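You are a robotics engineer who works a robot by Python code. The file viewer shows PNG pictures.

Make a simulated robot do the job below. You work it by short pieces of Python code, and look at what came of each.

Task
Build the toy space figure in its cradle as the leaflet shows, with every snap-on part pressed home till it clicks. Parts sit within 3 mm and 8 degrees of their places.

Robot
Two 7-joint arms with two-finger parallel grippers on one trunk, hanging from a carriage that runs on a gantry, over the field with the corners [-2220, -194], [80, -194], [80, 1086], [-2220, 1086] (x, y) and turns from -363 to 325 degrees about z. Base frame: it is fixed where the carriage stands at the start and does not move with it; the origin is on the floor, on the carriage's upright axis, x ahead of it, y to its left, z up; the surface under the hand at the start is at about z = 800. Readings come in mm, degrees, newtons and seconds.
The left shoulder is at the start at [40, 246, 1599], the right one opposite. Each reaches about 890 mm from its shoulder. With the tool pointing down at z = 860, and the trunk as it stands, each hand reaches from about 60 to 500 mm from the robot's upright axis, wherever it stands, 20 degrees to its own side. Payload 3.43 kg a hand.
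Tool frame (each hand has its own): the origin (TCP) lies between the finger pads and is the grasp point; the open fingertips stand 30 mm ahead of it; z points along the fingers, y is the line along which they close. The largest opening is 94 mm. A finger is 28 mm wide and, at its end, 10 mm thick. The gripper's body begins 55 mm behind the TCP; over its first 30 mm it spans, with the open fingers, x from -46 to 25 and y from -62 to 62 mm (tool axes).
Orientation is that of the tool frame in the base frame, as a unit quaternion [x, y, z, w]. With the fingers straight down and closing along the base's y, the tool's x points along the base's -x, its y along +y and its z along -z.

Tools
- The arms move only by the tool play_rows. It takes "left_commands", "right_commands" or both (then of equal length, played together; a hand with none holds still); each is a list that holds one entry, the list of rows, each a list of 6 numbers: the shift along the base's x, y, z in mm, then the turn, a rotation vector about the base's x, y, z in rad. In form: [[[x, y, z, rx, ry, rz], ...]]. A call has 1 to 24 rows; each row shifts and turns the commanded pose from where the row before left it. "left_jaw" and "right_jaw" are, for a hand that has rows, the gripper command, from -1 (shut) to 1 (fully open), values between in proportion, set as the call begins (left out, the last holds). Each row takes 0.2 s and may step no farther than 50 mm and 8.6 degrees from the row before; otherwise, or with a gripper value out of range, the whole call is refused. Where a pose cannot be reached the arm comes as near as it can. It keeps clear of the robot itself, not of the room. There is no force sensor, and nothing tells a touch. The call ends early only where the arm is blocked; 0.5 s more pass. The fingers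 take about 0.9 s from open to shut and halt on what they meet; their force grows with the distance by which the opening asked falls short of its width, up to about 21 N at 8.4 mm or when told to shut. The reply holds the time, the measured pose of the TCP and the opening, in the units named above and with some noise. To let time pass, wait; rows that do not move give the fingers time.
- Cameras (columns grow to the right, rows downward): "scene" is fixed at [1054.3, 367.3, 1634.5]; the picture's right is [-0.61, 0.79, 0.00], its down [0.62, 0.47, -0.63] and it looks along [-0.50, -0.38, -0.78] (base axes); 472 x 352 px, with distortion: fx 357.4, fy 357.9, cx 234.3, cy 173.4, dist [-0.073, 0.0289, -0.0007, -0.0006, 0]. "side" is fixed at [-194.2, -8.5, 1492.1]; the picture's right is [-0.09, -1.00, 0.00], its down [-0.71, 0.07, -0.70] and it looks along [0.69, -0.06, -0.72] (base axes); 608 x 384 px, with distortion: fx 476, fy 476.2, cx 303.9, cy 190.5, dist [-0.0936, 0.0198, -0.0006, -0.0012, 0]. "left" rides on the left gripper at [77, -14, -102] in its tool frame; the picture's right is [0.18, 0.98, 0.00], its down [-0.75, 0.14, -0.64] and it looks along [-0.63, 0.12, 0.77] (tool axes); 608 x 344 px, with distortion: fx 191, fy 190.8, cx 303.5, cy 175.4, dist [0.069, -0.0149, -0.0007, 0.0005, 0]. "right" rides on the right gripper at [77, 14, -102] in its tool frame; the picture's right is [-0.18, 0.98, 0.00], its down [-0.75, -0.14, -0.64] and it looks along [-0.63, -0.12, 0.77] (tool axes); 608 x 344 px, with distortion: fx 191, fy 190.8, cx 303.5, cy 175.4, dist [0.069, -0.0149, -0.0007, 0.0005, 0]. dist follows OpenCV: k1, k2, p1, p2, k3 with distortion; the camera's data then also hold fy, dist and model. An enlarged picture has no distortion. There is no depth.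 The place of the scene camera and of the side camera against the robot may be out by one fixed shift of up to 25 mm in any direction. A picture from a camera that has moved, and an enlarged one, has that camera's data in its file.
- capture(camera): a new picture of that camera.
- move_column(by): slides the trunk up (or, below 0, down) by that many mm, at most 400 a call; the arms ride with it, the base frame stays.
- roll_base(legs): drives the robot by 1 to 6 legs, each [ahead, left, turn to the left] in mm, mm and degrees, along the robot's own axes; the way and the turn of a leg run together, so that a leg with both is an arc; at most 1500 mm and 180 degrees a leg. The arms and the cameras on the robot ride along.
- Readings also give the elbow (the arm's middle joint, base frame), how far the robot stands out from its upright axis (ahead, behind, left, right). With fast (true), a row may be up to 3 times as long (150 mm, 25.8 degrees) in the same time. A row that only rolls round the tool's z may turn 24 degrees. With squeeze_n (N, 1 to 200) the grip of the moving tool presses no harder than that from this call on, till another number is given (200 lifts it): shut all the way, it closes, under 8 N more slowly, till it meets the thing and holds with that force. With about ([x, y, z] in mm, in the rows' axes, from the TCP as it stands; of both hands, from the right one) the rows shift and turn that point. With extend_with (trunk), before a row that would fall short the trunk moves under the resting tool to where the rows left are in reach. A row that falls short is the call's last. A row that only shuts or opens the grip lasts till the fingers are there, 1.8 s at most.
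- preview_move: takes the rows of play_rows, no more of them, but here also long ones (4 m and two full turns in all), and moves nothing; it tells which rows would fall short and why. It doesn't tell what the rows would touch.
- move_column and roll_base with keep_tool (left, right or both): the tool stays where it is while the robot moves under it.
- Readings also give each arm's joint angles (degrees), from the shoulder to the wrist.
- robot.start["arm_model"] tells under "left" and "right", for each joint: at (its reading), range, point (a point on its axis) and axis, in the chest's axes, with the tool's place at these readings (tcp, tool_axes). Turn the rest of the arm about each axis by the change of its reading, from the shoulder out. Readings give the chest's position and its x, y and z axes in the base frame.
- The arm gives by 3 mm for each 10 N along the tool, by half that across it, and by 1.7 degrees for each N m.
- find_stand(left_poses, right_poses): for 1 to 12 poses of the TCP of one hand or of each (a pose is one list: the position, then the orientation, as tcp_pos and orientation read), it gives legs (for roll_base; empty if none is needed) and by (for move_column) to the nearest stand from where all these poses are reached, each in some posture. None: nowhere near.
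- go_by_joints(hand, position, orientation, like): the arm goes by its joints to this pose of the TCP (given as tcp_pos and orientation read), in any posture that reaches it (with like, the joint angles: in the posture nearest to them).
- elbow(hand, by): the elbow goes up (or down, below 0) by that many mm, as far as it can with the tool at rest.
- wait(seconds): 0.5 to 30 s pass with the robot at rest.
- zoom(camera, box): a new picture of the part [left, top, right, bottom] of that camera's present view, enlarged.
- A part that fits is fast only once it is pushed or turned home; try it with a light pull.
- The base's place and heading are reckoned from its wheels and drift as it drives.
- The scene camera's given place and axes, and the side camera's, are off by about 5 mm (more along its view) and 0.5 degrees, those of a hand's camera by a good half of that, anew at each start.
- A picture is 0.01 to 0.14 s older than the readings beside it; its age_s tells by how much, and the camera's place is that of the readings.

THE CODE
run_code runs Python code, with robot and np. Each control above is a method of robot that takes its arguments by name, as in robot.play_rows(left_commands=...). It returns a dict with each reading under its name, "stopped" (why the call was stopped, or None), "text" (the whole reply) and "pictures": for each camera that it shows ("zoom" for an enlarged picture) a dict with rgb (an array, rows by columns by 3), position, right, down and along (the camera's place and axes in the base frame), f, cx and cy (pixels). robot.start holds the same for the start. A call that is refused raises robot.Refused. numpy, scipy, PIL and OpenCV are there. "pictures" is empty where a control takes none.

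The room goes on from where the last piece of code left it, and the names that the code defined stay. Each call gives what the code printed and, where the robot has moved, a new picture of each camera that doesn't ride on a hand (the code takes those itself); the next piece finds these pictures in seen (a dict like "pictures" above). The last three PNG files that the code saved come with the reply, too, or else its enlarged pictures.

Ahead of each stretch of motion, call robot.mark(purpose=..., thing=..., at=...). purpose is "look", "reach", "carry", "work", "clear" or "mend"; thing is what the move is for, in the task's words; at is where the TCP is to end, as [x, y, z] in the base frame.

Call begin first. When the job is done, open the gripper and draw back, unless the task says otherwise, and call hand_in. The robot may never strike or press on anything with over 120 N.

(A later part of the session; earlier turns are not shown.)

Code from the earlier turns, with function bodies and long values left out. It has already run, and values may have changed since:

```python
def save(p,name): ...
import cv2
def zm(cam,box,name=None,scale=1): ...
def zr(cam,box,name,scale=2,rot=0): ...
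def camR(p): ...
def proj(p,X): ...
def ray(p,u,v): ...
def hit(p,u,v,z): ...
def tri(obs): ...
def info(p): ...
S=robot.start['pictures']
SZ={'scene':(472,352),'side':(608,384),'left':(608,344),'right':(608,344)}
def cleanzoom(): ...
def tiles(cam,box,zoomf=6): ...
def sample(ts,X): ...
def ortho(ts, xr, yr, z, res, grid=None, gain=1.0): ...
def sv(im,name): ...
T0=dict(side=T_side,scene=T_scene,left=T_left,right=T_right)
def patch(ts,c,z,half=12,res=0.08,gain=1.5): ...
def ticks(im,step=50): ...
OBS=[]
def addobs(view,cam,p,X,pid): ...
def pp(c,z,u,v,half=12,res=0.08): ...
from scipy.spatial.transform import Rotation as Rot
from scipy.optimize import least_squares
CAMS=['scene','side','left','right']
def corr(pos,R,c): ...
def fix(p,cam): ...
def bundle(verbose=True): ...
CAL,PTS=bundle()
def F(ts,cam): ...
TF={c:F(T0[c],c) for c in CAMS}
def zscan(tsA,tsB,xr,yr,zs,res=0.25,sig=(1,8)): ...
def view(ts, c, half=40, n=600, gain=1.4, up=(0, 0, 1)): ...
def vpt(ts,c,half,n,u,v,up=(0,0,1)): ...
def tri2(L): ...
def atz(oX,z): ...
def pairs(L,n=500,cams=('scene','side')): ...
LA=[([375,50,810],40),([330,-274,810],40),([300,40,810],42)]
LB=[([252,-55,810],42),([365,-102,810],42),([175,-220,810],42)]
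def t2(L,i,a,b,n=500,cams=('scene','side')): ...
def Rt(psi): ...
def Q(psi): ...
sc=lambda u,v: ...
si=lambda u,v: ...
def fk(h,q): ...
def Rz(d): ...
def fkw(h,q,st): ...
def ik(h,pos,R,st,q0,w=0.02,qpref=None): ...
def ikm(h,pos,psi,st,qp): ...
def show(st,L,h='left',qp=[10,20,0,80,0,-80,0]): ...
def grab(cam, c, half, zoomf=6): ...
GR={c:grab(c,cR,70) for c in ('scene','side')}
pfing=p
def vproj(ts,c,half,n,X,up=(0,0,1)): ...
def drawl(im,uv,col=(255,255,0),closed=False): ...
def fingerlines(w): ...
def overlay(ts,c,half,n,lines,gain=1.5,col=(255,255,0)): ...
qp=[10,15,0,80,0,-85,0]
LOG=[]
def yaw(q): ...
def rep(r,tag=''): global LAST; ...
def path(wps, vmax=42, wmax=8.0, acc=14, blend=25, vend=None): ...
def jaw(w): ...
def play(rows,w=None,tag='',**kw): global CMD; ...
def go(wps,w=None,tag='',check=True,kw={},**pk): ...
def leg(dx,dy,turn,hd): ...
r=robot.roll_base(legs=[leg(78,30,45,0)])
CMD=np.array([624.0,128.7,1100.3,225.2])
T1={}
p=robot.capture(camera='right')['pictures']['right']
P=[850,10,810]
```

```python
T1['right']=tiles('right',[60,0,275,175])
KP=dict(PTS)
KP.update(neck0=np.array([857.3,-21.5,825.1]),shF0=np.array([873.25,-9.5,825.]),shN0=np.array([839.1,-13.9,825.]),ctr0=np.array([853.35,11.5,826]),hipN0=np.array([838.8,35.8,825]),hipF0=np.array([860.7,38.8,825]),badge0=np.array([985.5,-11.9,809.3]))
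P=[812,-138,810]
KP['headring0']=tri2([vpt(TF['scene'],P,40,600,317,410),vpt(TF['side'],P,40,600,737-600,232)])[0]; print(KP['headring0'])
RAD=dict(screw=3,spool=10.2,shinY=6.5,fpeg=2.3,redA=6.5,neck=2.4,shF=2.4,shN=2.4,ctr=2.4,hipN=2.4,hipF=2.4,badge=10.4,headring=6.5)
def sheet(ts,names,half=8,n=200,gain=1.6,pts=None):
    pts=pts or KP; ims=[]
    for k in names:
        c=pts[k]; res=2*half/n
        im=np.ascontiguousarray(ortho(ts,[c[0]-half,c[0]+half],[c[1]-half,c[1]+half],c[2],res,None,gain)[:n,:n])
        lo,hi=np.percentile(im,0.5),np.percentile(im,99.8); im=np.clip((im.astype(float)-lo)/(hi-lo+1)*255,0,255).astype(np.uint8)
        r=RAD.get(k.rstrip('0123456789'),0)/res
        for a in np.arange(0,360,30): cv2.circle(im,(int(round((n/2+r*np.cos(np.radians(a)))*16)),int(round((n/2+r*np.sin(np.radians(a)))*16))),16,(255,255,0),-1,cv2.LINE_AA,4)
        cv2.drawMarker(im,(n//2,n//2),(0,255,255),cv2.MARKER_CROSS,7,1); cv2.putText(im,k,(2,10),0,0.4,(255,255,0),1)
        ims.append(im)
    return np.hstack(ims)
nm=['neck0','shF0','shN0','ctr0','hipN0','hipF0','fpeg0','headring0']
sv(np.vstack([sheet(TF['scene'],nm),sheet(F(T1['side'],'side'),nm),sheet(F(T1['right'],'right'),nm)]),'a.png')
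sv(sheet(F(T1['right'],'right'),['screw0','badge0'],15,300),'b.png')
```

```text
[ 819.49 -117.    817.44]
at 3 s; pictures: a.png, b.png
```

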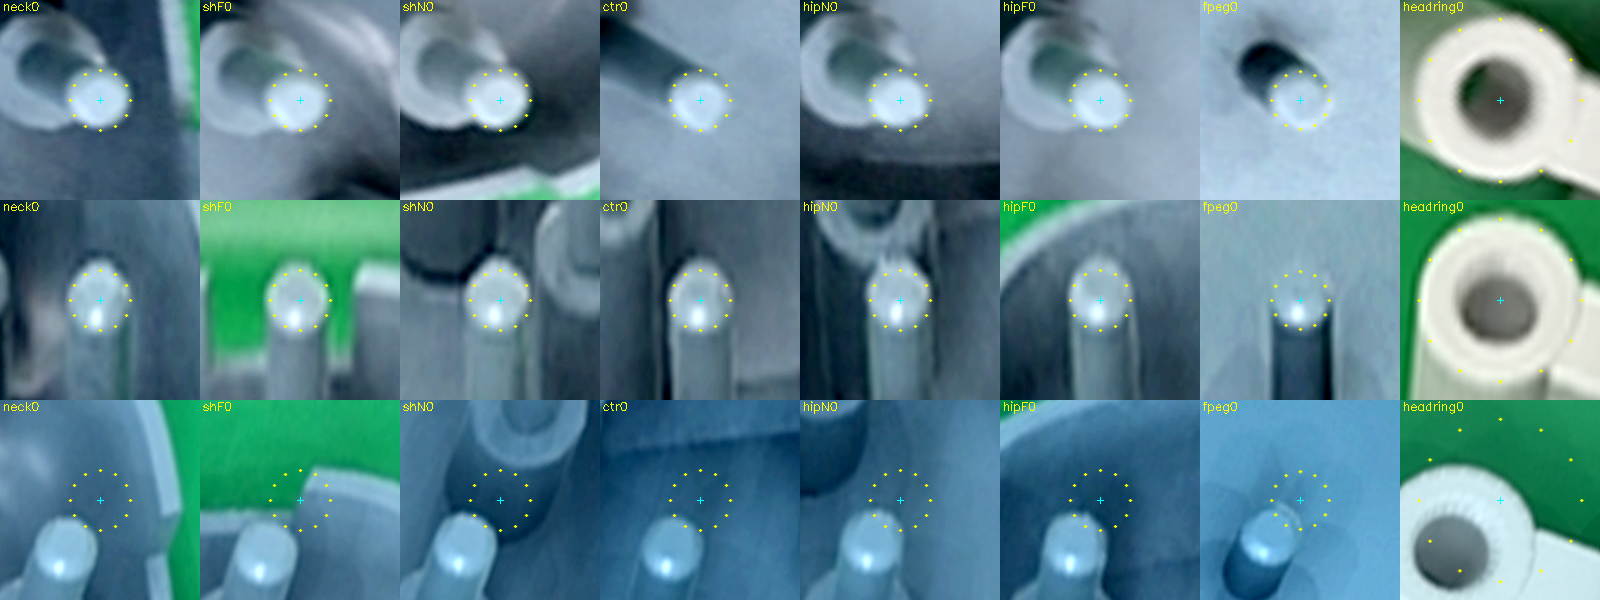

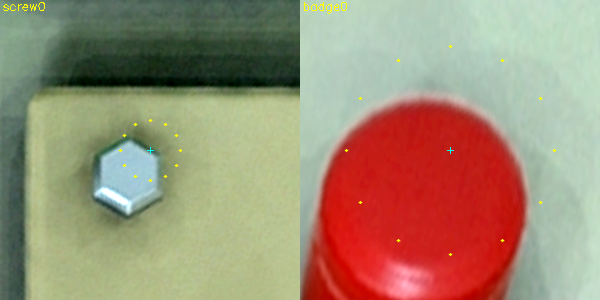

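```python
VIEWS={'s0':0}
def pickrel(view,cam,raw,ts,names,offs,half=8,n=200,pts=None):
    pts=pts or KP; res=2*half/n
    for k,o in zip(names,offs):
        if o is None: continue
        X=pts[k]+np.array([-o[1]*res,-o[0]*res,0])
        d=camR(ts[0])@(X-ts[0]['position'])
        OBS.append(dict(view=view,cam=cam,pos=np.array(raw['position'],float),R=camR(raw),xy=d[:2]/d[2],pid=k))
pickrel('s0','scene',T0['scene'][0],TF['scene'],nm,[(-2,-1),(-3,0),(-2,-2),(-1,1),(-3,-2),(-3,-2),None,(-4,-3)])
pickrel('s0','side',T1['side'][0],F(T1['side'],'side'),nm,[(0,-5),(-2,-4),(-2,-5),(1,-3),(0,-7),(0,-7),None,(0,-3)])
VIEWS['v1']=1
pickrel('v1','right',T1['right'][0],F(T1['right'],'right'),nm,[(-34,47),(-33,50),(-35,44),(-27,46),(-30,40),(-26,43),(-31,32),(-45,44)])
pickrel('v1','right',T1['right'][0],F(T1['right'],'right'),['screw0'],[(-21,18)],15,300)
for k,a,b,L,i,n in [('uBring0',(803,131),(856,799),LA,1,500),('tAring0',(1423,212),(1083,764),LA,2,500),('tBring0',(425,226),(93,790),LB,0,500)]:
    P,h=L[i]
    for cam,(u,v) in (('scene',(a[0]-i*n,a[1])),('side',(b[0]-i*n,b[1]-n))):
        o,X=vpt(TF[cam],P,h,n,u,v); d=camR(TF[cam][0])@(X-o)
        OBS.append(dict(view='s0',cam=cam,pos=np.array(T0[cam][0]['position'],float),R=camR(T0[cam][0]),xy=d[:2]/d[2],pid=k))
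C0=np.array([650,-80,0.])
EP={0:np.zeros(3),1:np.zeros(3)}; EPOCH=1
def r2w(X,e):  # reported base frame -> world
    return (np.asarray(X,float)-C0)@Rz(e[2]).T+C0+np.array([e[0],e[1],0])
def w2r(X,e): return (np.asarray(X,float)-C0-np.array([e[0],e[1],0]))@Rz(e[2])+C0
LEVEL=[['screw0','screw1','screw2','screw3'],['redA0','uBring0','tAring0','tBring0'],['neck0','shF0','shN0','hipN0','hipF0']]
def bundle(verbose=1):
    global CAL,EP,PTS,VN
    pids=sorted({o['pid'] for o in OBS}); eps=sorted(set(VIEWS.values())-{0})
    vks=sorted({(o['view'],o['cam']) for o in OBS if o['cam'] in('left','right')})
    X0=[]
    for n in pids:
        if n in KP: X0.append(KP[n]); continue
        A=np.zeros((3,3)); b=np.zeros(3)
        for o in OBS:
            if o['pid']==n:
                r=np.array([*o['xy'],1])@o['R']; r/=np.linalg.norm(r); M=np.eye(3)-np.outer(r,r); A+=M; b+=M@o['pos']
        X0.append(np.linalg.solve(A+1e-9*np.eye(3),b))
    n1=27; n2=n1+3*len(eps); n3=n2+6*len(vks)
    x0=np.concatenate([np.zeros(n3),np.ravel(X0)]); u=np.array([1,1,1,.01,.01,.01])
    groups={}
    for i,o in enumerate(OBS): groups.setdefault((o['view'],o['cam']),[]).append(i)
    xy=np.array([o['xy'] for o in OBS]); pi=np.array([pids.index(o['pid']) for o in OBS]); sg=np.array([o.get('sig',0.2) for o in OBS])
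    def res(x,full=False):
        C={c:x[6*i:6*i+6]*u for i,c in enumerate(CAMS)}; sh=x[24:27]; PP=x[n3:].reshape(-1,3); P=dict(zip(pids,PP))
        E={0:np.zeros(3)}; E.update({k:x[n1+3*i:n1+3*i+3] for i,k in enumerate(eps)})
        V={k:x[n2+6*i:n2+6*i+6]*u for i,k in enumerate(vks)}
        e=np.zeros((len(OBS),2))
        for key,idx in groups.items():
            o=OBS[idx[0]]; pos,R=corr(o['pos'],o['R'],C[o['cam']])
            if key in V:
                ee=E[VIEWS[key[0]]]; pos=r2w(pos,ee)+V[key][:3]; R=R@Rz(ee[2]).T@Rot.from_rotvec(V[key][3:]).as_matrix().T
            d=(PP[pi[idx]]-pos)@R.T; e[idx]=(d[:,:2]/d[:,2:]-xy[idx])*d[:,2:]
        out=[(e/sg[:,None]).ravel()]
        for c in CAMS:
            if c in('scene','side'):
                R=camR(S[c]); out.append((C[c][:3]-R@sh)/np.array([3,3,5.])); out.append(C[c][3:]/np.radians(0.35))
            else:
                out.append(C[c][:3]/np.array([1.8,1.8,3.])); out.append(C[c][3:]/np.radians(0.2))
        out.append(sh/12)
        for k in eps: out.append(E[k]/[5,5,0.5])
        for k in vks: out.append(V[k][:3]/0.4); out.append(V[k][3:]/np.radians(0.1))
        for g in LEVEL:
            z=np.array([P[k][2] for k in g if k in P]); out.append((z-z.mean())/0.15)
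        for f in EXTRA: out.append(np.atleast_1d(f(C,P,E)))
        if full: return C,P,E,V,e
        return np.concatenate(out)
    s=least_squares(res,x0)
    CAL,PTS,E,VN,e=res(s.x,True); EP.update(E); KP.update(PTS)
    if verbose:
        sd=np.sqrt(np.diag(np.linalg.pinv(s.jac.T@s.jac)))
        for i,c in enumerate(CAMS): print(c,np.round(CAL[c][:3],2),np.round(np.degrees(CAL[c][3:]),2),'sd',sd[6*i:6*i+3].round(2))
        print('cost',round(s.cost,1),'n',len(OBS),'EP',{k:v.round(2) for k,v in EP.items()})
        for k,v in VN.items(): print(k,v[:3].round(2),np.degrees(v[3:]).round(2))
    if verbose>1:
        for n in pids: print(n,PTS[n].round(1),[ (o['view']+o['cam'][:2],round(float(np.linalg.norm(r)),2)) for o,r in zip(OBS,e) if o['pid']==n])
EXTRA=[]
def fix(p,cam,ep=None):
    q=dict(p); pos,R=corr(np.array(p['position'],float),camR(p),CAL[cam])
    if cam in('left','right'):
        ee=EP[EPOCH if ep is None else ep]; pos=r2w(pos,ee); R=R@Rz(ee[2]).T
    q['position']=pos; q['right'],q['down'],q['along']=R; q['raw']=p.get('raw',dict(position=np.array(p['position'],float),right=p['right'],down=p['down'],along=p['along'])); return q
def F(ts,cam,ep=None): return [fix(p,cam,ep) for p in ts]
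bundle(2)
TF={c:F(T0[c],c,0) for c in CAMS}
def go(wps,w=None,tag='',check=True,kw={},**pk):
    rows=path(wps,**pk)
    if check and len(rows)<=24:
        t=robot.preview_move(right_commands=[rows])['text']
        if 'every row is in reach' not in t:
            print('PREVIEW:',t); raise RuntimeError('preview')
    return play(rows,w,tag,**kw)
def W(x,y,z,psi):  # world -> commanded
    e=EP[EPOCH]; return [*w2r([x,y,z],e),psi-e[2]]
print(W(853.2,11,1170,97.5))
print(robot.preview_move(right_commands=[path([W(853.2,11,1170,97.5)])])['text'])
```

```text
scene [ -5.45 -13.56   4.43] [-0.23 -0.53  0.55] sd [2.26 2.62 3.47]
side [ 14.09   1.33 -11.68] [-0.18  0.09 -0.15] sd [1.85 1.78 2.98]
left [-0.59 -1.34 -1.43] [ 0.07 -0.07  0.02] sd [1.42 1.35 2.08]
right [1.42 0.99 1.03] [ 0.02 -0.22 -0.14] sd [1.44 1.36 2.07]
cost 16.4 n 62 EP {0: array([0., 0., 0.]), 1: array([-0.23, -1.8 ,  0.1 ])}
('s0', 'left') [-0.06 -0.04 -0.02] [-0.01  0.01 -0.02]
('s0', 'right') [ 0.07  0.07 -0.15] [ 0.02  0.05 -0.01]
('v1', 'right') [-0.   -0.01  0.17] [-0.04 -0.08  0.  ]
ctr0 [853.2  10.3 825.3] [('s0sc', 0.1), ('s0si', 0.02), ('v1ri', 0.09)]
face0 [ 524.1 -303.9  808.3] [('s0sc', 0.05), ('s0le', 0.05), ('s0ri', 0.03)]
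fpeg0 [759.1  -6.6 824. ] [('s0si', 0.07), ('s0sc', 0.16), ('s0le', 0.16), ('s0ri', 0.11), ('v1ri', 0.12)]
headring0 [ 819.5 -118.1  816.9] [('s0sc', 0.06), ('s0si', 0.08), ('v1ri', 0.04)]
hipF0 [860.8  37.8 824.2] [('s0sc', 0.14), ('s0si', 0.07), ('v1ri', 0.05)]
hipN0 [838.9  34.9 824.3] [('s0sc', 0.04), ('s0si', 0.18), ('v1ri', 0.13)]
neck0 [857.3 -22.6 824.3] [('s0sc', 0.05), ('s0si', 0.12), ('v1ri', 0.03)]
redA0 [393.9  65.2 817. ] [('s0si', 0.12), ('s0sc', 0.14), ('s0le', 0.04)]
screw0 [671.   63.3 813.8] [('s0si', 0.13), ('s0sc', 0.02), ('s0le', 0.13), ('s0ri', 0.03), ('v1ri', 0.04)]
screw1 [ 671.  -187.5  813.8] [('s0si', 0.03), ('s0sc', 0.08), ('s0le', 0.1)]
screw2 [474.2  63.2 813.8] [('s0si', 0.1), ('s0sc', 0.11), ('s0le', 0.03), ('s0ri', 0.09)]
screw3 [ 474.2 -187.7  813.8] [('s0si', 0.18), ('s0sc', 0.1), ('s0le', 0.25), ('s0ri', 0.12)]
shF0 [873.1 -10.5 824.3] [('s0sc', 0.02), ('s0si', 0.05), ('v1ri', 0.04)]
shN0 [839.1 -14.8 824.3] [('s0sc', 0.09), ('s0si', 0.04), ('v1ri', 0.1)]
shinY0 [ 419.  -153.8  816.9] [('s0si', 0.12), ('s0sc', 0.16), ('s0le', 0.1), ('s0ri', 0.04)]
spool0 [ 820.6 -294.9  821. ] [('s0si', 0.22), ('s0sc', 0.04), ('s0le', 0.15), ('s0ri', 0.09)]
tAring0 [287.5  65.4 817.1] [('s0sc', 0.07), ('s0si', 0.06)]
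tBring0 [240.4 -29.  817. ] [('s0sc', 0.13), ('s0si', 0.14)]
uBring0 [ 307.8 -283.   817. ] [('s0sc', 0.23), ('s0si', 0.22)]
[np.float64(853.5864675912754), np.float64(12.453988803604076), np.float64(1170.0), np.float64(97.40176602190392)]
every row is in reach
at 3 s; pictures: scene, side
```

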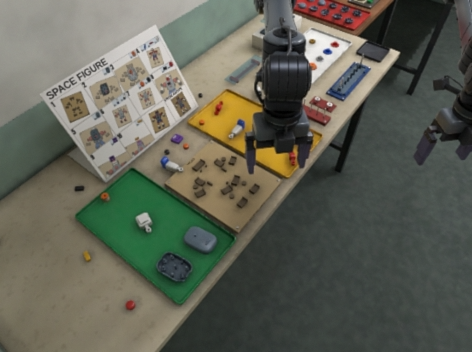

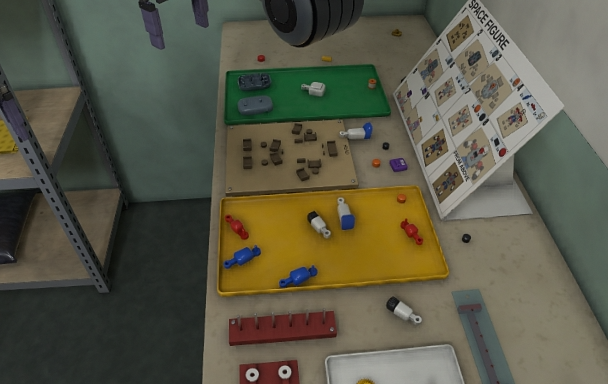

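```python
r=go([W(853.2,10.3,1160,97.5)],w=76,tag='over back')
T2={}
p=robot.capture(camera='right')['pictures']['right']; save(p,'a.png')
pf=fix(p,'right')
for k in ['ctr0','fpeg0','headring0','spool0','screw0','screw1','screw2','screw3','face0']: print(k,proj(pf,KP[k]).round())
```

```text
over back t 6.6 stop None tcp [852.4, 12.8, 1158.7] psi 97.38 tilt [-0.1   0.24] w 75.8 | cmd [ 853.59   11.75 1160.     97.4 ] 
    q [36.4, 18.5, 19.3, 52.8, 43.7, -94.1, 57.9] elb [515.2, -47.1, 1360.4] chest [77.1, 30.3, 1600.4] hd 45.3 L [356.9, 399.6, 1067.6]
ctr0 [305.  66.]
fpeg0 [259.  78.]
headring0 [294. 126.]
spool0 [299. 181.]
screw0 [204.  35.]
screw1 [242. 152.]
screw2 [97. 39.]
screw3 [169. 154.]
face0 [205. 184.]
at 7 s; pictures: scene, side, a.png
```

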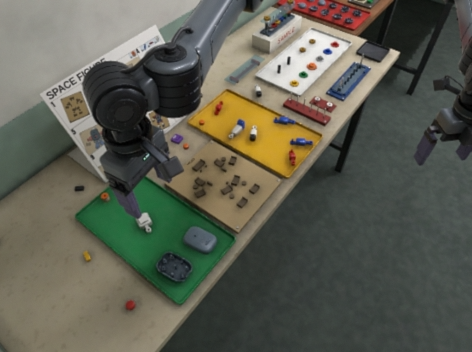

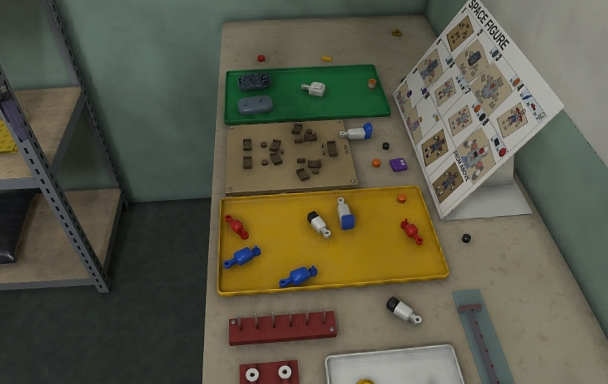

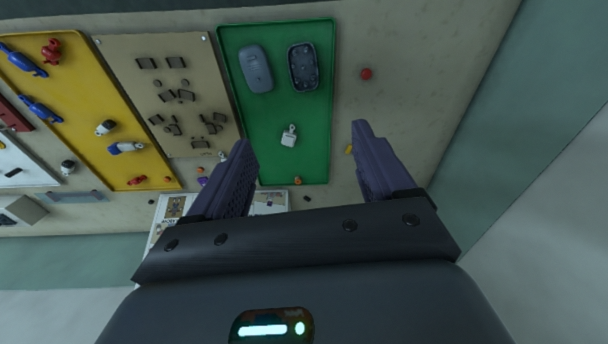

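```python
def grabpts(cam,pts,half=8):
    p0=fix(robot.capture(camera=cam)['pictures'][cam],cam); W_,H_=SZ[cam]; tw,th=W_/6,H_/6
    out=[]
    for X in pts:
        box=np.array([X+[i*half,j*half,0] for i in(-1,1) for j in(-1,1)])
        def inside(t):
            uv=proj(t,box); h,w=t['rgb'].shape[:2]; return uv.min()>=2 and uv[:,0].max()<w-3 and uv[:,1].max()<h-3
        if any(inside(t) for t in out): continue
        uv=proj(p0,box); out+=F(tiles(cam,[*uv.min(0),*uv.max(0)]),cam)
    return out
nm=['neck0','ctr0','hipN0','fpeg0','headring0','screw0','screw2','screw3']
V2=grabpts('right',[KP[k] for k in nm+['spool0','badge0','redA0','shinY0']],10)
sv(np.vstack([sheet(V2,nm),np.hstack([sheet(V2,['spool0','redA0','shinY0'],14,200),np.zeros((200,1000,3),np.uint8)])]),'a.png')
```

```text
at 7 s; pictures: a.png
```

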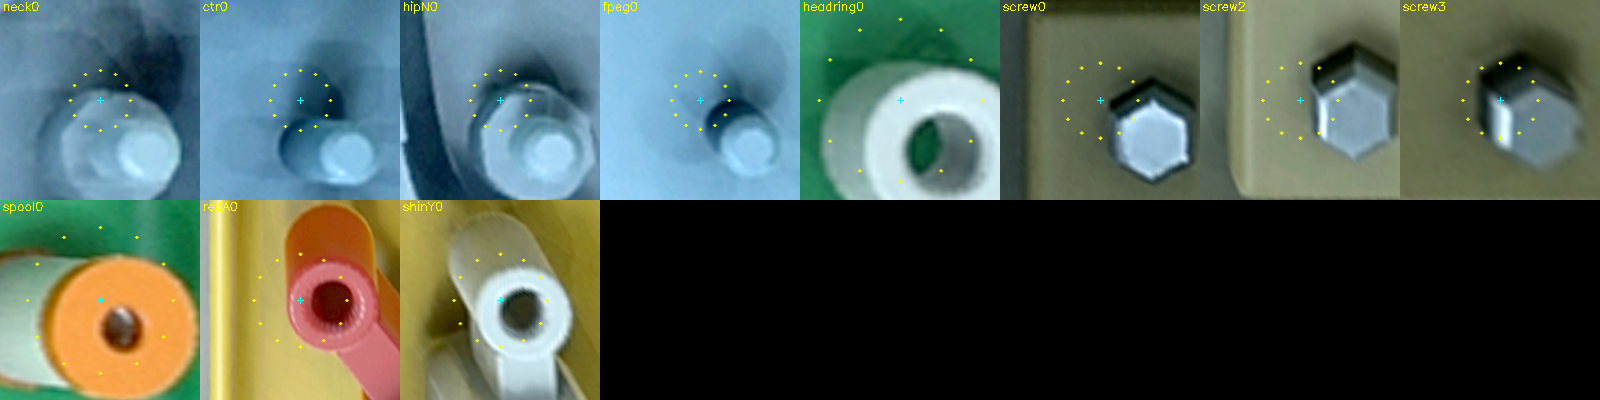

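```python
def addview(v,ts,names,offs,half=8,n=200,pts=None):
    VIEWS[v]=EPOCH
    raw=ts[0]['raw']; pickrel(v,'right',raw,ts,names,offs,half,n,pts)
addview('v2',V2,nm,[(49,52),(47,52),(50,52),(48,46),(46,50),(52,39),(57,19),(46,32)])
addview('v2',V2,['spool0','redA0','shinY0'],[(24,29),(34,6),(24,13)],14,200)
bundle(1)
r=robot.move_column(by=-275); CMD[2]-=275; rep(r,'column')
V3=grabpts('right',[KP[k] for k in ['neck0','ctr0','hipN0','hipF0','shF0','shN0','fpeg0','screw0']],8)
nm=['neck0','ctr0','hipN0','hipF0','shF0','shN0','fpeg0','screw0']
sv(sheet(V3,nm),'a.png')
save(robot.capture(camera='right')['pictures']['right'],'b.png')
```

```text
scene [ -4.51 -15.72   9.51] [-0.18 -0.51  0.59] sd [2.01 2.04 2.84]
side [ 14.06   1.25 -10.16] [-0.19  0.11 -0.11] sd [1.7  1.66 2.4 ]
left [-0.83 -2.22 -2.84] [ 0.1  -0.1   0.04] sd [1.32 1.25 1.6 ]
right [ 2.46  0.37 -1.08] [ 0.14 -0.3  -0.15] sd [0.59 1.12 1.43]
cost 26.8 n 73 EP {0: array([0., 0., 0.]), 1: array([-0.04, -1.85,  0.06])}
('s0', 'left') [-0.11 -0.06 -0.03] [-0.02  0.02 -0.02]
('s0', 'right') [ 0.12  0.09 -0.54] [ 0.01 -0.01 -0.01]
('v1', 'right') [-0.04 -0.05 -0.07] [ 0.02 -0.    0.02]
('v2', 'right') [0.04 0.04 0.64] [ 0.06  0.1  -0.03]
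column t 10.6 stop None tcp [853.6, 12.8, 884.4] psi 97.54 tilt [-0.1   0.24] w 75.8 | cmd [853.59  11.75 885.    97.4 ] 
    q [36.4, 18.5, 19.1, 52.9, 44.1, -94.2, 57.4] elb [511.4, -47.3, 1086.6] chest [77.7, 29.5, 1324.0] hd 45.3 L [357.5, 398.9, 792.0]
at 11 s; pictures: scene, side, a.png, b.png
```

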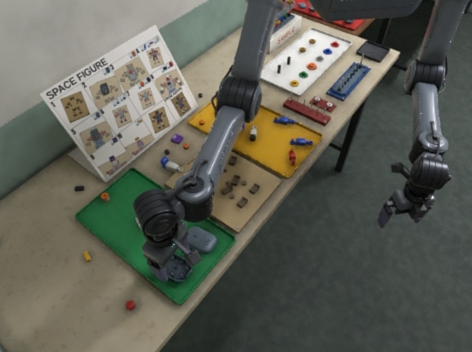

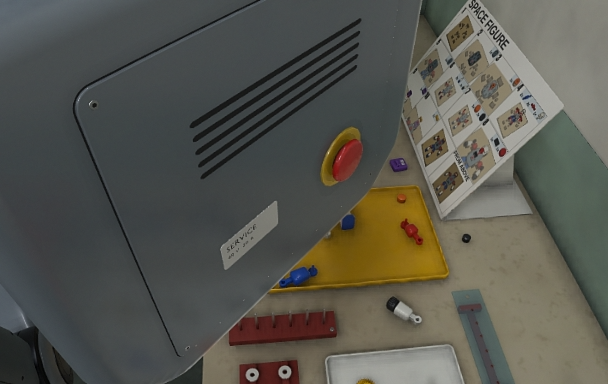

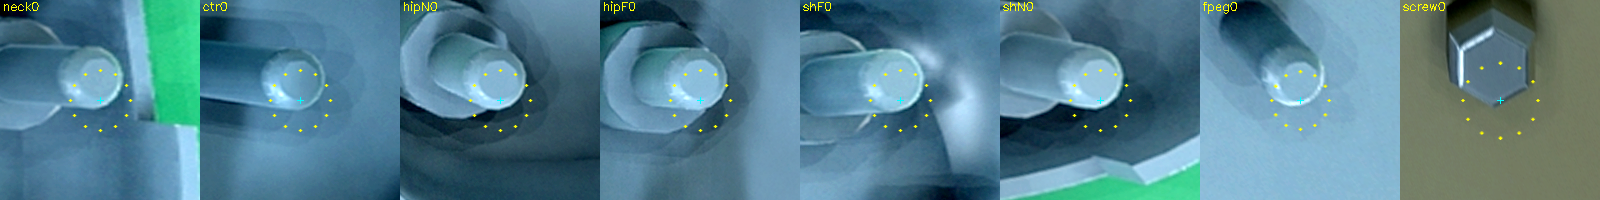

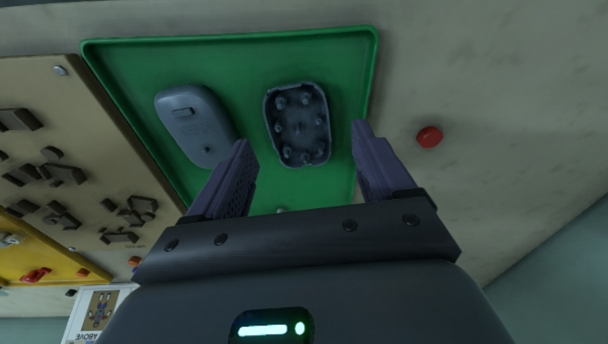

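```python
addview('v3',V3,nm,[(-8,-22),(-6,-20),(-5,-22),(-2,-21),(-8,-23),(-6,-22),(-6,-24),(-5,-32)])
import inspect
bundle(2)
# camera in tool frame (nominal)
def tool_from_raw(raw):
    return None
Rn=Rot.from_quat(LAST['right_orientation']).as_matrix()
raw=V3[0]['raw']; print('cam in tool',(raw['position']-LAST['right_tcp_pos'])@Rn, (camR(raw)@Rn).round(4))
p=robot.start['pictures']['right']; print((p['position']-robot.start['right_tcp_pos'])@Rt(180),(camR(p)@Rt(180)).round(4))
p=T1['right'][0]; print((p['position']-np.array([624.0,128.7,1100.3]))@Rt(225.2),(camR(p)@Rt(225.2)).round(4))
p=V2[0]['raw']; R_=Rot.from_quat(LOG[0][1]['right_orientation']).as_matrix(); print((p['position']-LOG[0][1]['right_tcp_pos'])@R_,(camR(p)@R_).round(4))
FT=tiles('right',[205,125,270,180])+tiles('right',[335,105,400,160])
sv(np.hstack([cv2.resize((255*(p['rgb']/255.)**(1/1.7)).astype(np.uint8),None,fx=1.4,fy=1.4,interpolation=cv2.INTER_CUBIC) for p in FT]),'a.png')
```

```text
scene [ -4.48 -16.04   8.93] [-0.21 -0.53  0.6 ] sd [1.96 1.86 2.24]
side [ 14.06   1.72 -10.36] [-0.17  0.12 -0.12] sd [1.57 1.56 2.  ]
left [-0.86 -2.39 -2.63] [ 0.08 -0.12  0.03] sd [1.09 1.24 1.59]
right [ 2.16  0.66 -1.11] [ 0.14 -0.31 -0.16] sd [0.52 1.11 1.41]
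cost 30.5 n 81 EP {0: array([0., 0., 0.]), 1: array([-0.24, -1.88,  0.06])}
('s0', 'left') [-0.11 -0.06 -0.04] [-0.02  0.02 -0.02]
('s0', 'right') [ 0.12  0.09 -0.64] [ 0.   -0.01 -0.01]
('v1', 'right') [-0.03 -0.05 -0.12] [0.02 0.01 0.02]
('v2', 'right') [0.47 0.11 0.76] [ 0.08  0.03 -0.02]
('v3', 'right') [-0.45 -0.07  0.04] [-0.02  0.08 -0.01]
ctr0 [849.5   9.4 827. ] [('s0sc', 0.06), ('s0si', 0.05), ('v1ri', 0.13), ('v2ri', 0.1), ('v3ri', 0.07)]
face0 [ 521.6 -303.4  810.2] [('s0sc', 0.09), ('s0le', 0.08), ('s0ri', 0.13)]
fpeg0 [755.8  -7.4 825.7] [('s0si', 0.05), ('s0sc', 0.15), ('s0le', 0.17), ('s0ri', 0.14), ('v1ri', 0.18), ('v2ri', 0.07), ('v3ri', 0.08)]
headring0 [ 815.9 -118.5  818.8] [('s0sc', 0.15), ('s0si', 0.04), ('v1ri', 0.11), ('v2ri', 0.03)]
hipF0 [857.1  36.6 826. ] [('s0sc', 0.18), ('s0si', 0.05), ('v1ri', 0.04), ('v3ri', 0.16)]
hipN0 [835.3  33.8 826. ] [('s0sc', 0.02), ('s0si', 0.2), ('v1ri', 0.16), ('v2ri', 0.04), ('v3ri', 0.03)]
neck0 [853.6 -23.4 826.1] [('s0sc', 0.08), ('s0si', 0.12), ('v1ri', 0.04), ('v2ri', 0.12), ('v3ri', 0.08)]
redA0 [392.3  64.3 818.6] [('s0si', 0.19), ('s0sc', 0.07), ('s0le', 0.1), ('v2ri', 0.16)]
screw0 [668.1  62.3 815.6] [('s0si', 0.07), ('s0sc', 0.06), ('s0le', 0.18), ('s0ri', 0.11), ('v1ri', 0.04), ('v2ri', 0.15), ('v3ri', 0.07)]
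screw1 [ 667.9 -187.6  815.6] [('s0si', 0.02), ('s0sc', 0.09), ('s0le', 0.09)]
screw2 [472.2  62.3 815.6] [('s0si', 0.11), ('s0sc', 0.09), ('s0le', 0.03), ('s0ri', 0.19), ('v2ri', 0.22)]
screw3 [ 472.  -187.5  815.7] [('s0si', 0.21), ('s0sc', 0.05), ('s0le', 0.28), ('s0ri', 0.03), ('v2ri', 0.21)]
shF0 [869.5 -11.3 826. ] [('s0sc', 0.07), ('s0si', 0.05), ('v1ri', 0.1), ('v3ri', 0.15)]
shN0 [835.5 -15.7 826. ] [('s0sc', 0.07), ('s0si', 0.04), ('v1ri', 0.09), ('v3ri', 0.03)]
shinY0 [ 417.1 -153.7  818.7] [('s0si', 0.07), ('s0sc', 0.22), ('s0le', 0.09), ('s0ri', 0.09), ('v2ri', 0.11)]
spool0 [ 816.8 -294.5  822.9] [('s0si', 0.22), ('s0sc', 0.12), ('s0le', 0.13), ('s0ri', 0.21), ('v2ri', 0.2)]
tAring0 [286.3  64.6 818.7] [('s0sc', 0.06), ('s0si', 0.05)]
tBring0 [239.3 -29.4 818.7] [('s0sc', 0.14), ('s0si', 0.14)]
uBring0 [ 306.2 -282.4  818.7] [('s0sc', 0.21), ('s0si', 0.23)]
cam in tool [  79.46414507   14.78723712 -100.67391552] [[-0.1833  0.983  -0.0029]
 [-0.7522 -0.1421 -0.6434]
 [-0.6329 -0.1157  0.7656]]
[  76.6   15.7 -102.1] [[-0.1838  0.983   0.0027]
 [-0.7544 -0.1393 -0.6415]
 [-0.6302 -0.1198  0.7671]]
[  75.9584736    16.03372346 -102.5       ] [[-1.838e-01  9.830e-01 -1.000e-04]
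 [-7.546e-01 -1.412e-01 -6.408e-01]
 [-6.299e-01 -1.177e-01  7.677e-01]]
[ 78.71647329  15.16911503 -99.47776024] [[-1.838e-01  9.830e-01  9.000e-04]
 [-7.527e-01 -1.401e-01 -6.433e-01]
 [-6.321e-01 -1.189e-01  7.656e-01]]
at 11 s; pictures: a.png
```

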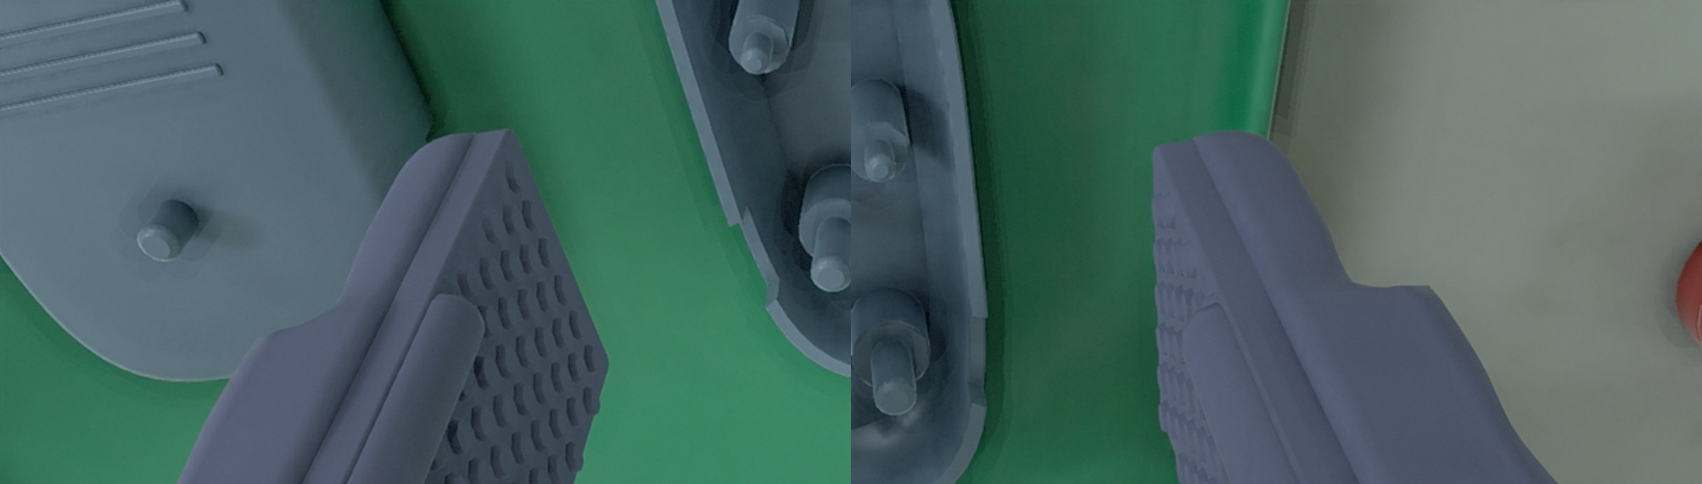

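```python
a_=np.array([-0.6310,-0.1175,0.7668]); r_=np.array([-0.1838,0.983,0.]); a_-=r_*(a_@r_)/(r_@r_); a_/=np.linalg.norm(a_); r_/=np.linalg.norm(r_)
RCT0=np.array([r_,np.cross(a_,r_),a_])   # nominal camera axes in tool axes
print(RCT0.round(4))
def camray(p,u,v): return np.array([(u-p['cx'])/p['f'],(v-p['cy'])/p['f'],1.])
pos_t,RCT=corr(np.array([77,14,-102.]),RCT0,CAL['right']); print('cal cam in tool',pos_t.round(2))
for lab,p,u,v,y in [('Lnear',FT[0],510,129,-37.9),('Lfar',FT[0],608,361,-37.9),('Rnear',FT[1],302,148,37.9),('Rfar',FT[1],309,392,37.9)]:
    d=camray(p,u/1.4,v/1.4)@RCT
    print(lab,'on pad plane',(pos_t+d*(y-pos_t[1])/d[1]).round(2),'on z=30',(pos_t+d*(30-pos_t[2])/d[2]).round(2))
# body screws
for u,v in [(88,552),(268,535),(764,483),(996,459)]:
    d=camray(pfing,u/2,v/2)@RCT; print((pos_t+d*(20-pos_t[0])/d[0]).round(2))
```

```text
[[-0.1838  0.983   0.    ]
 [-0.7538 -0.1409 -0.6419]
 [-0.6309 -0.118   0.7668]]
cal cam in tool [  76.8    16.16 -103.27]
Lnear on pad plane [ 15.67 -37.9   23.37] on z=30 [ 12.47 -40.73  30.  ]
Lfar on pad plane [-10.77 -37.9   23.61] on z=30 [-15.18 -40.62  30.  ]
Rnear on pad plane [14.38 37.9  25.71] on z=30 [12.31 38.62 30.  ]
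Rfar on pad plane [-10.47  37.9   26.05] on z=30 [-13.13  38.56  30.  ]
[ 20.   -45.02 -63.48]
[ 20.   -25.74 -63.71]
[ 20.    21.19 -63.74]
[ 20.    40.61 -63.79]
at 11 s; pictures: none, as the robot has not moved
```

```python
print(len(GR['right']))
def crop(p,u,v,h=30,s=8):
    M=np.array([[s,0,-(u-h)*s],[0,s,-(v-h)*s]],float)
    im=cv2.warpAffine(p['rgb'],M,(2*h*s,2*h*s),flags=cv2.INTER_CUBIC)
    lo,hi=np.percentile(im,0.5),np.percentile(im,99.5); im=np.clip((im.astype(float)-lo)/(hi-lo+1)*255,0,255).astype(np.uint8)
    cv2.drawMarker(im,(h*s,h*s),(0,255,255),cv2.MARKER_CROSS,9,1); return im
def tproj(p,X):
    d=(np.asarray(X,float)-pos_t)@RCT.T; return np.array([p['f']*d[0]/d[2]+p['cx'],p['f']*d[1]/d[2]+p['cy']])
rows=[];cent=[]
for ts,w in ((FT,75.8),(GR['right'],93.9)):
    row=[]
    for X in ([12.47,-40.73-(w-75.8)/2,30],[-15.18,-40.62-(w-75.8)/2,30],[12.31,38.62+(w-75.8)/2,30]):
        for p in ts:
            u,v=tproj(p,X)
            if 20<u<588 and 20<v<325: row.append(crop(p,u,v)); cent.append((p,u,v)); break
    rows.append(np.hstack(row))
sv(np.vstack(rows),'a.png')
```

```text
4
at 11 s; pictures: a.png
```

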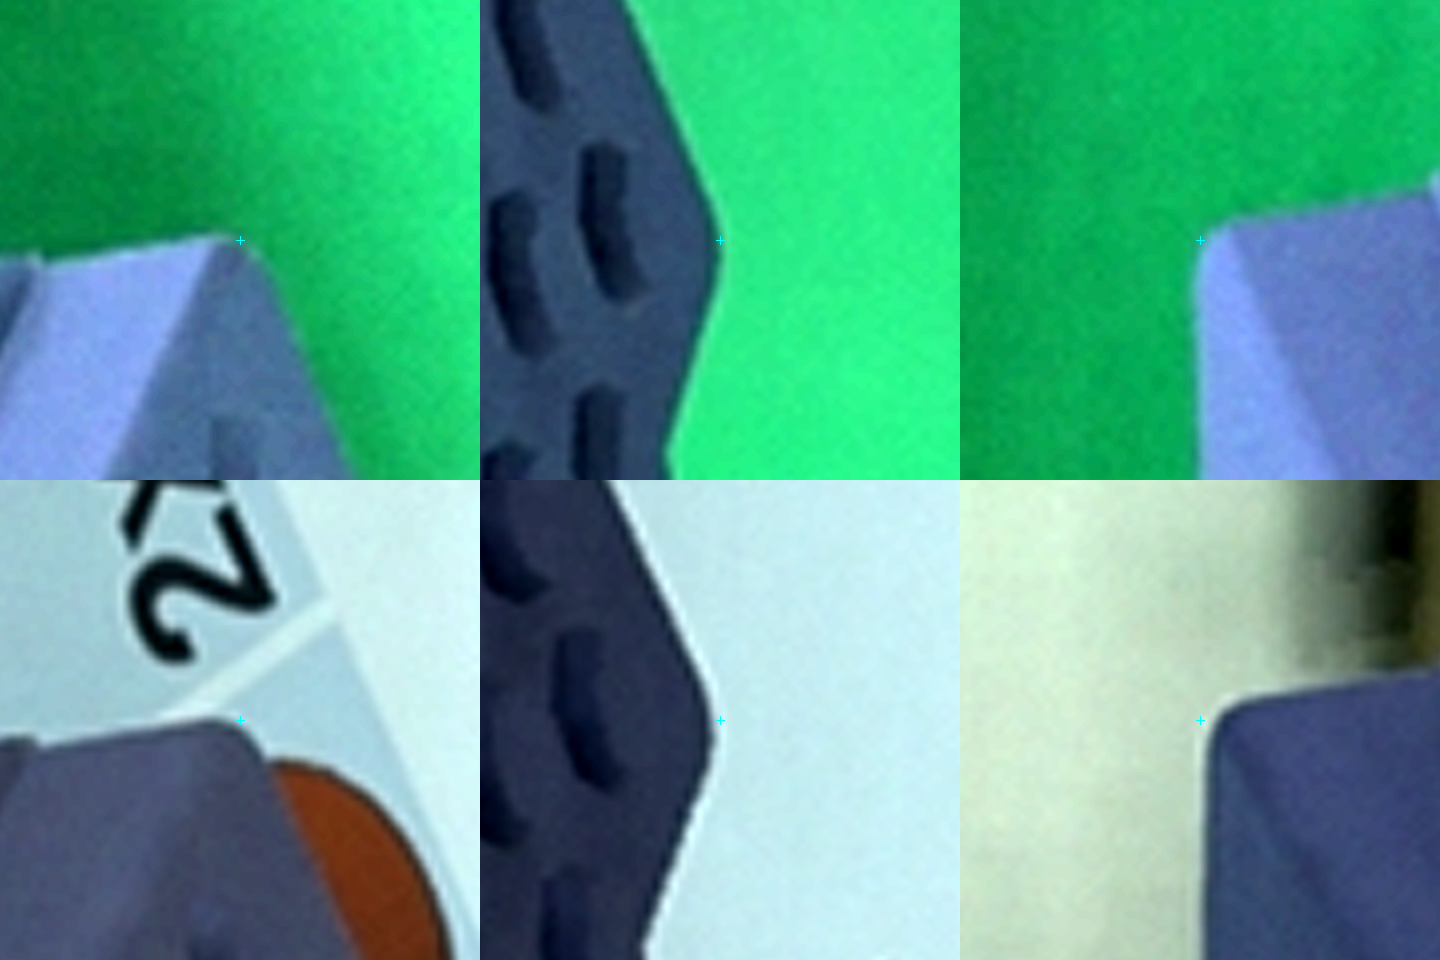

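```python
TOFF=np.array([-0.8,-1.0,-1.2])
def toolpose(p):
    # true tool pose in world from a calibrated right-camera picture
    pos_t,RCT=corr(np.array([77,14,-102.]),RCT0,CAL['right'])
    R=camR(p).T@RCT
    return p['position']-R@pos_t+R@TOFF,R
def withvn(ts,v):
    out=[]
    for p in F([dict(t,**t['raw']) for t in ts],'right',VIEWS[v]):
        q=dict(p); d=VN[(v,'right')]; q['position']=p['position']+d[:3]; q['right'],q['down'],q['along']=camR(p)@Rot.from_rotvec(d[3:]).as_matrix().T; out.append(q)
    return out
V3c=withvn(V3,'v3'); tp,TR=toolpose(V3c[0]); print(tp,TR.round(4))
G=grab('scene',tp+[0,0,-25],60)
FL=[l@TR.T+tp for l in fingerlines(77)]
sv(np.hstack([overlay(G,tp+TR@[0,s*43,24],25,500,FL,1.8) for s in(-1,1)]+[overlay(G,tp+[0,0,-25],60,500,FL,1.8)]),'a.png')
TF={c:F(T0[c],c,0) for c in CAMS}
GB=grabpts('right',[KP['ctr0']],48)
sv(np.hstack([ortho(GB,[805,895],[-45,65],z,0.15,10,1.6) for z in (820.5,)]+[ortho(TF['scene'],[805,895],[-45,65],820.5,0.15,10,1.6)]),'b.png')
```

```text
[852.56766421  12.41297295 884.50561343] [[-1.3260e-01  9.9120e-01 -2.0000e-04]
 [ 9.9110e-01  1.3250e-01  1.6000e-03]
 [ 1.6000e-03 -0.0000e+00 -1.0001e+00]]
at 11 s; pictures: a.png, b.png
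```

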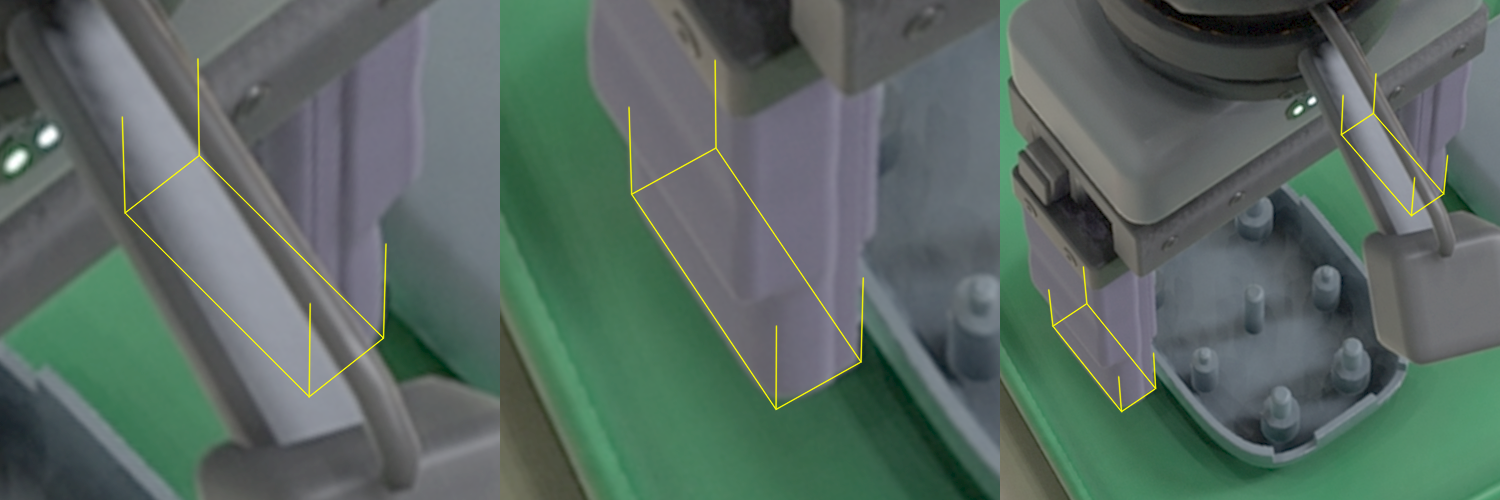

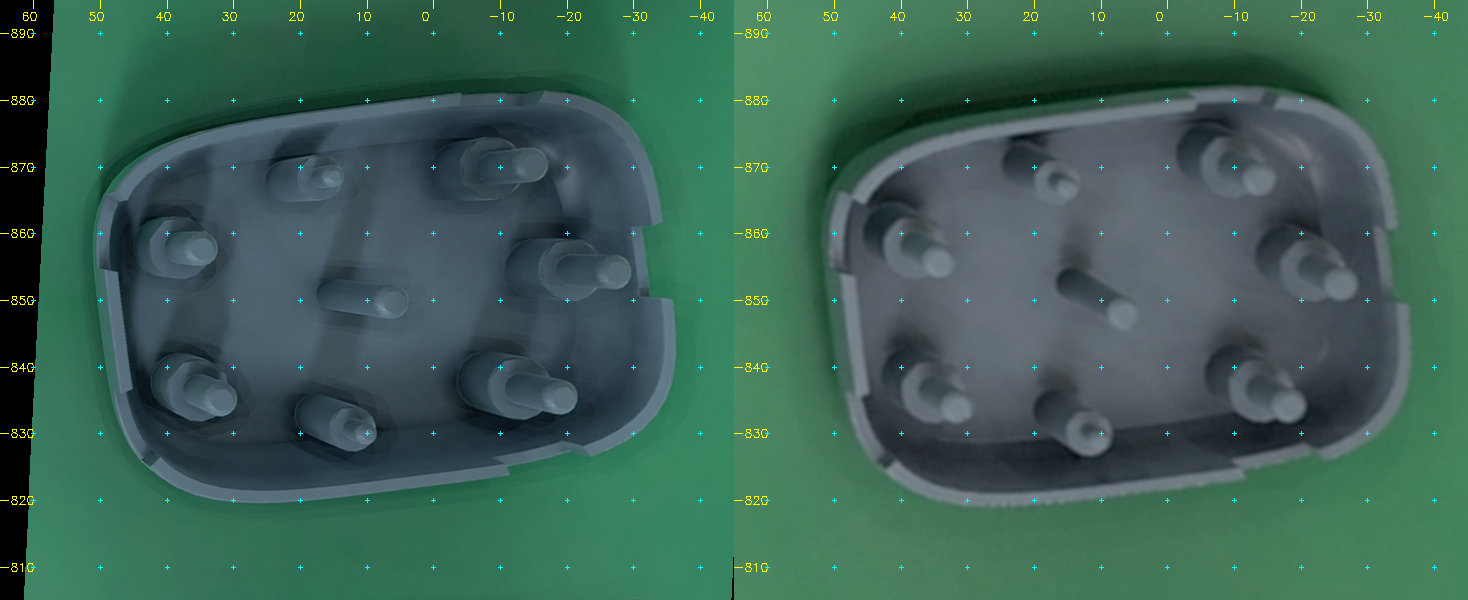

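```python
CC=np.mean([KP['screw%d'%i] for i in range(4)],0); print(CC)
print('plate',zscan(TF['side'],TF['scene'],[550,592],[-194,-181],np.arange(805,820,0.2)))
for xr,yr in [([935,995],[-140,-50]),([640,690],[-330,-280]),([160,210],[-300,-260]),([240,290],[-400,-340])]:
    print('table',zscan(TF['side'],TF['scene'],xr,yr,np.arange(795,806,0.2),0.5,(2,12)))
def circ(c,r,n=40): 
    a=np.linspace(0,2*np.pi,n+1); return np.asarray(c,float)+np.stack([r*np.cos(a),r*np.sin(a),0*a],1)
def rect(c,a,b,az=0):
    return np.asarray(c,float)+np.array([[a,b,0],[-a,b,0],[-a,-b,0],[a,-b,0],[a,b,0]])/2@Rz(az).T
CX,CY=CC[0],CC[1]; ZP=813.3
def cradle(zpad=5.5,zw=9.7,zs=8.7):
    L=[]
    for s in(-1,1):
        L+=[circ([CX+s*29,CY+52.8,ZP+zpad],7),circ([CX+s*65,CY-51.2,ZP+zpad],7)]
        L+=[rect([CX+s*32.2,CY-24.5,ZP+zs],4.5,18)]
        L+=[rect([CX+s*12.2,CY-75,ZP+zs],4.5,3)]
    L+=[rect([CX,CY+13.6,ZP+zs],5,4)]
    return L
def oo(ts,xr,yr,z,res,lines,gain=1.6,grid=None,col=(255,255,0)):
    im=ortho(ts,xr,yr,z,res,grid,gain); o=ts[0]['position']
    for l in lines:
        Y=o+(l-o)*((z-o[2])/(l[:,2]-o[2]))[:,None]
        drawl(im,np.stack([(yr[1]-Y[:,1])/res,(xr[1]-Y[:,0])/res],1),col)
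    return im
for c,n in (('side','a'),('right','b'),('scene','c')):
    sv(oo(TF[c],[490,650],[-175,5],822,0.15,cradle(),1.8,10),n+'.png')
```

```text
[570.07312296 -62.60923636 815.6118147 ]
plate (np.float64(813.0000000000018), np.float64(0.92))
table (np.float64(800.8000000000013), np.float64(0.91))
table (np.float64(803.2000000000019), np.float64(0.88))
table (np.float64(800.8000000000013), np.float64(0.95))
table (np.float64(800.8000000000013), np.float64(0.93))
at 11 s; pictures: a.png, b.png, c.png
```

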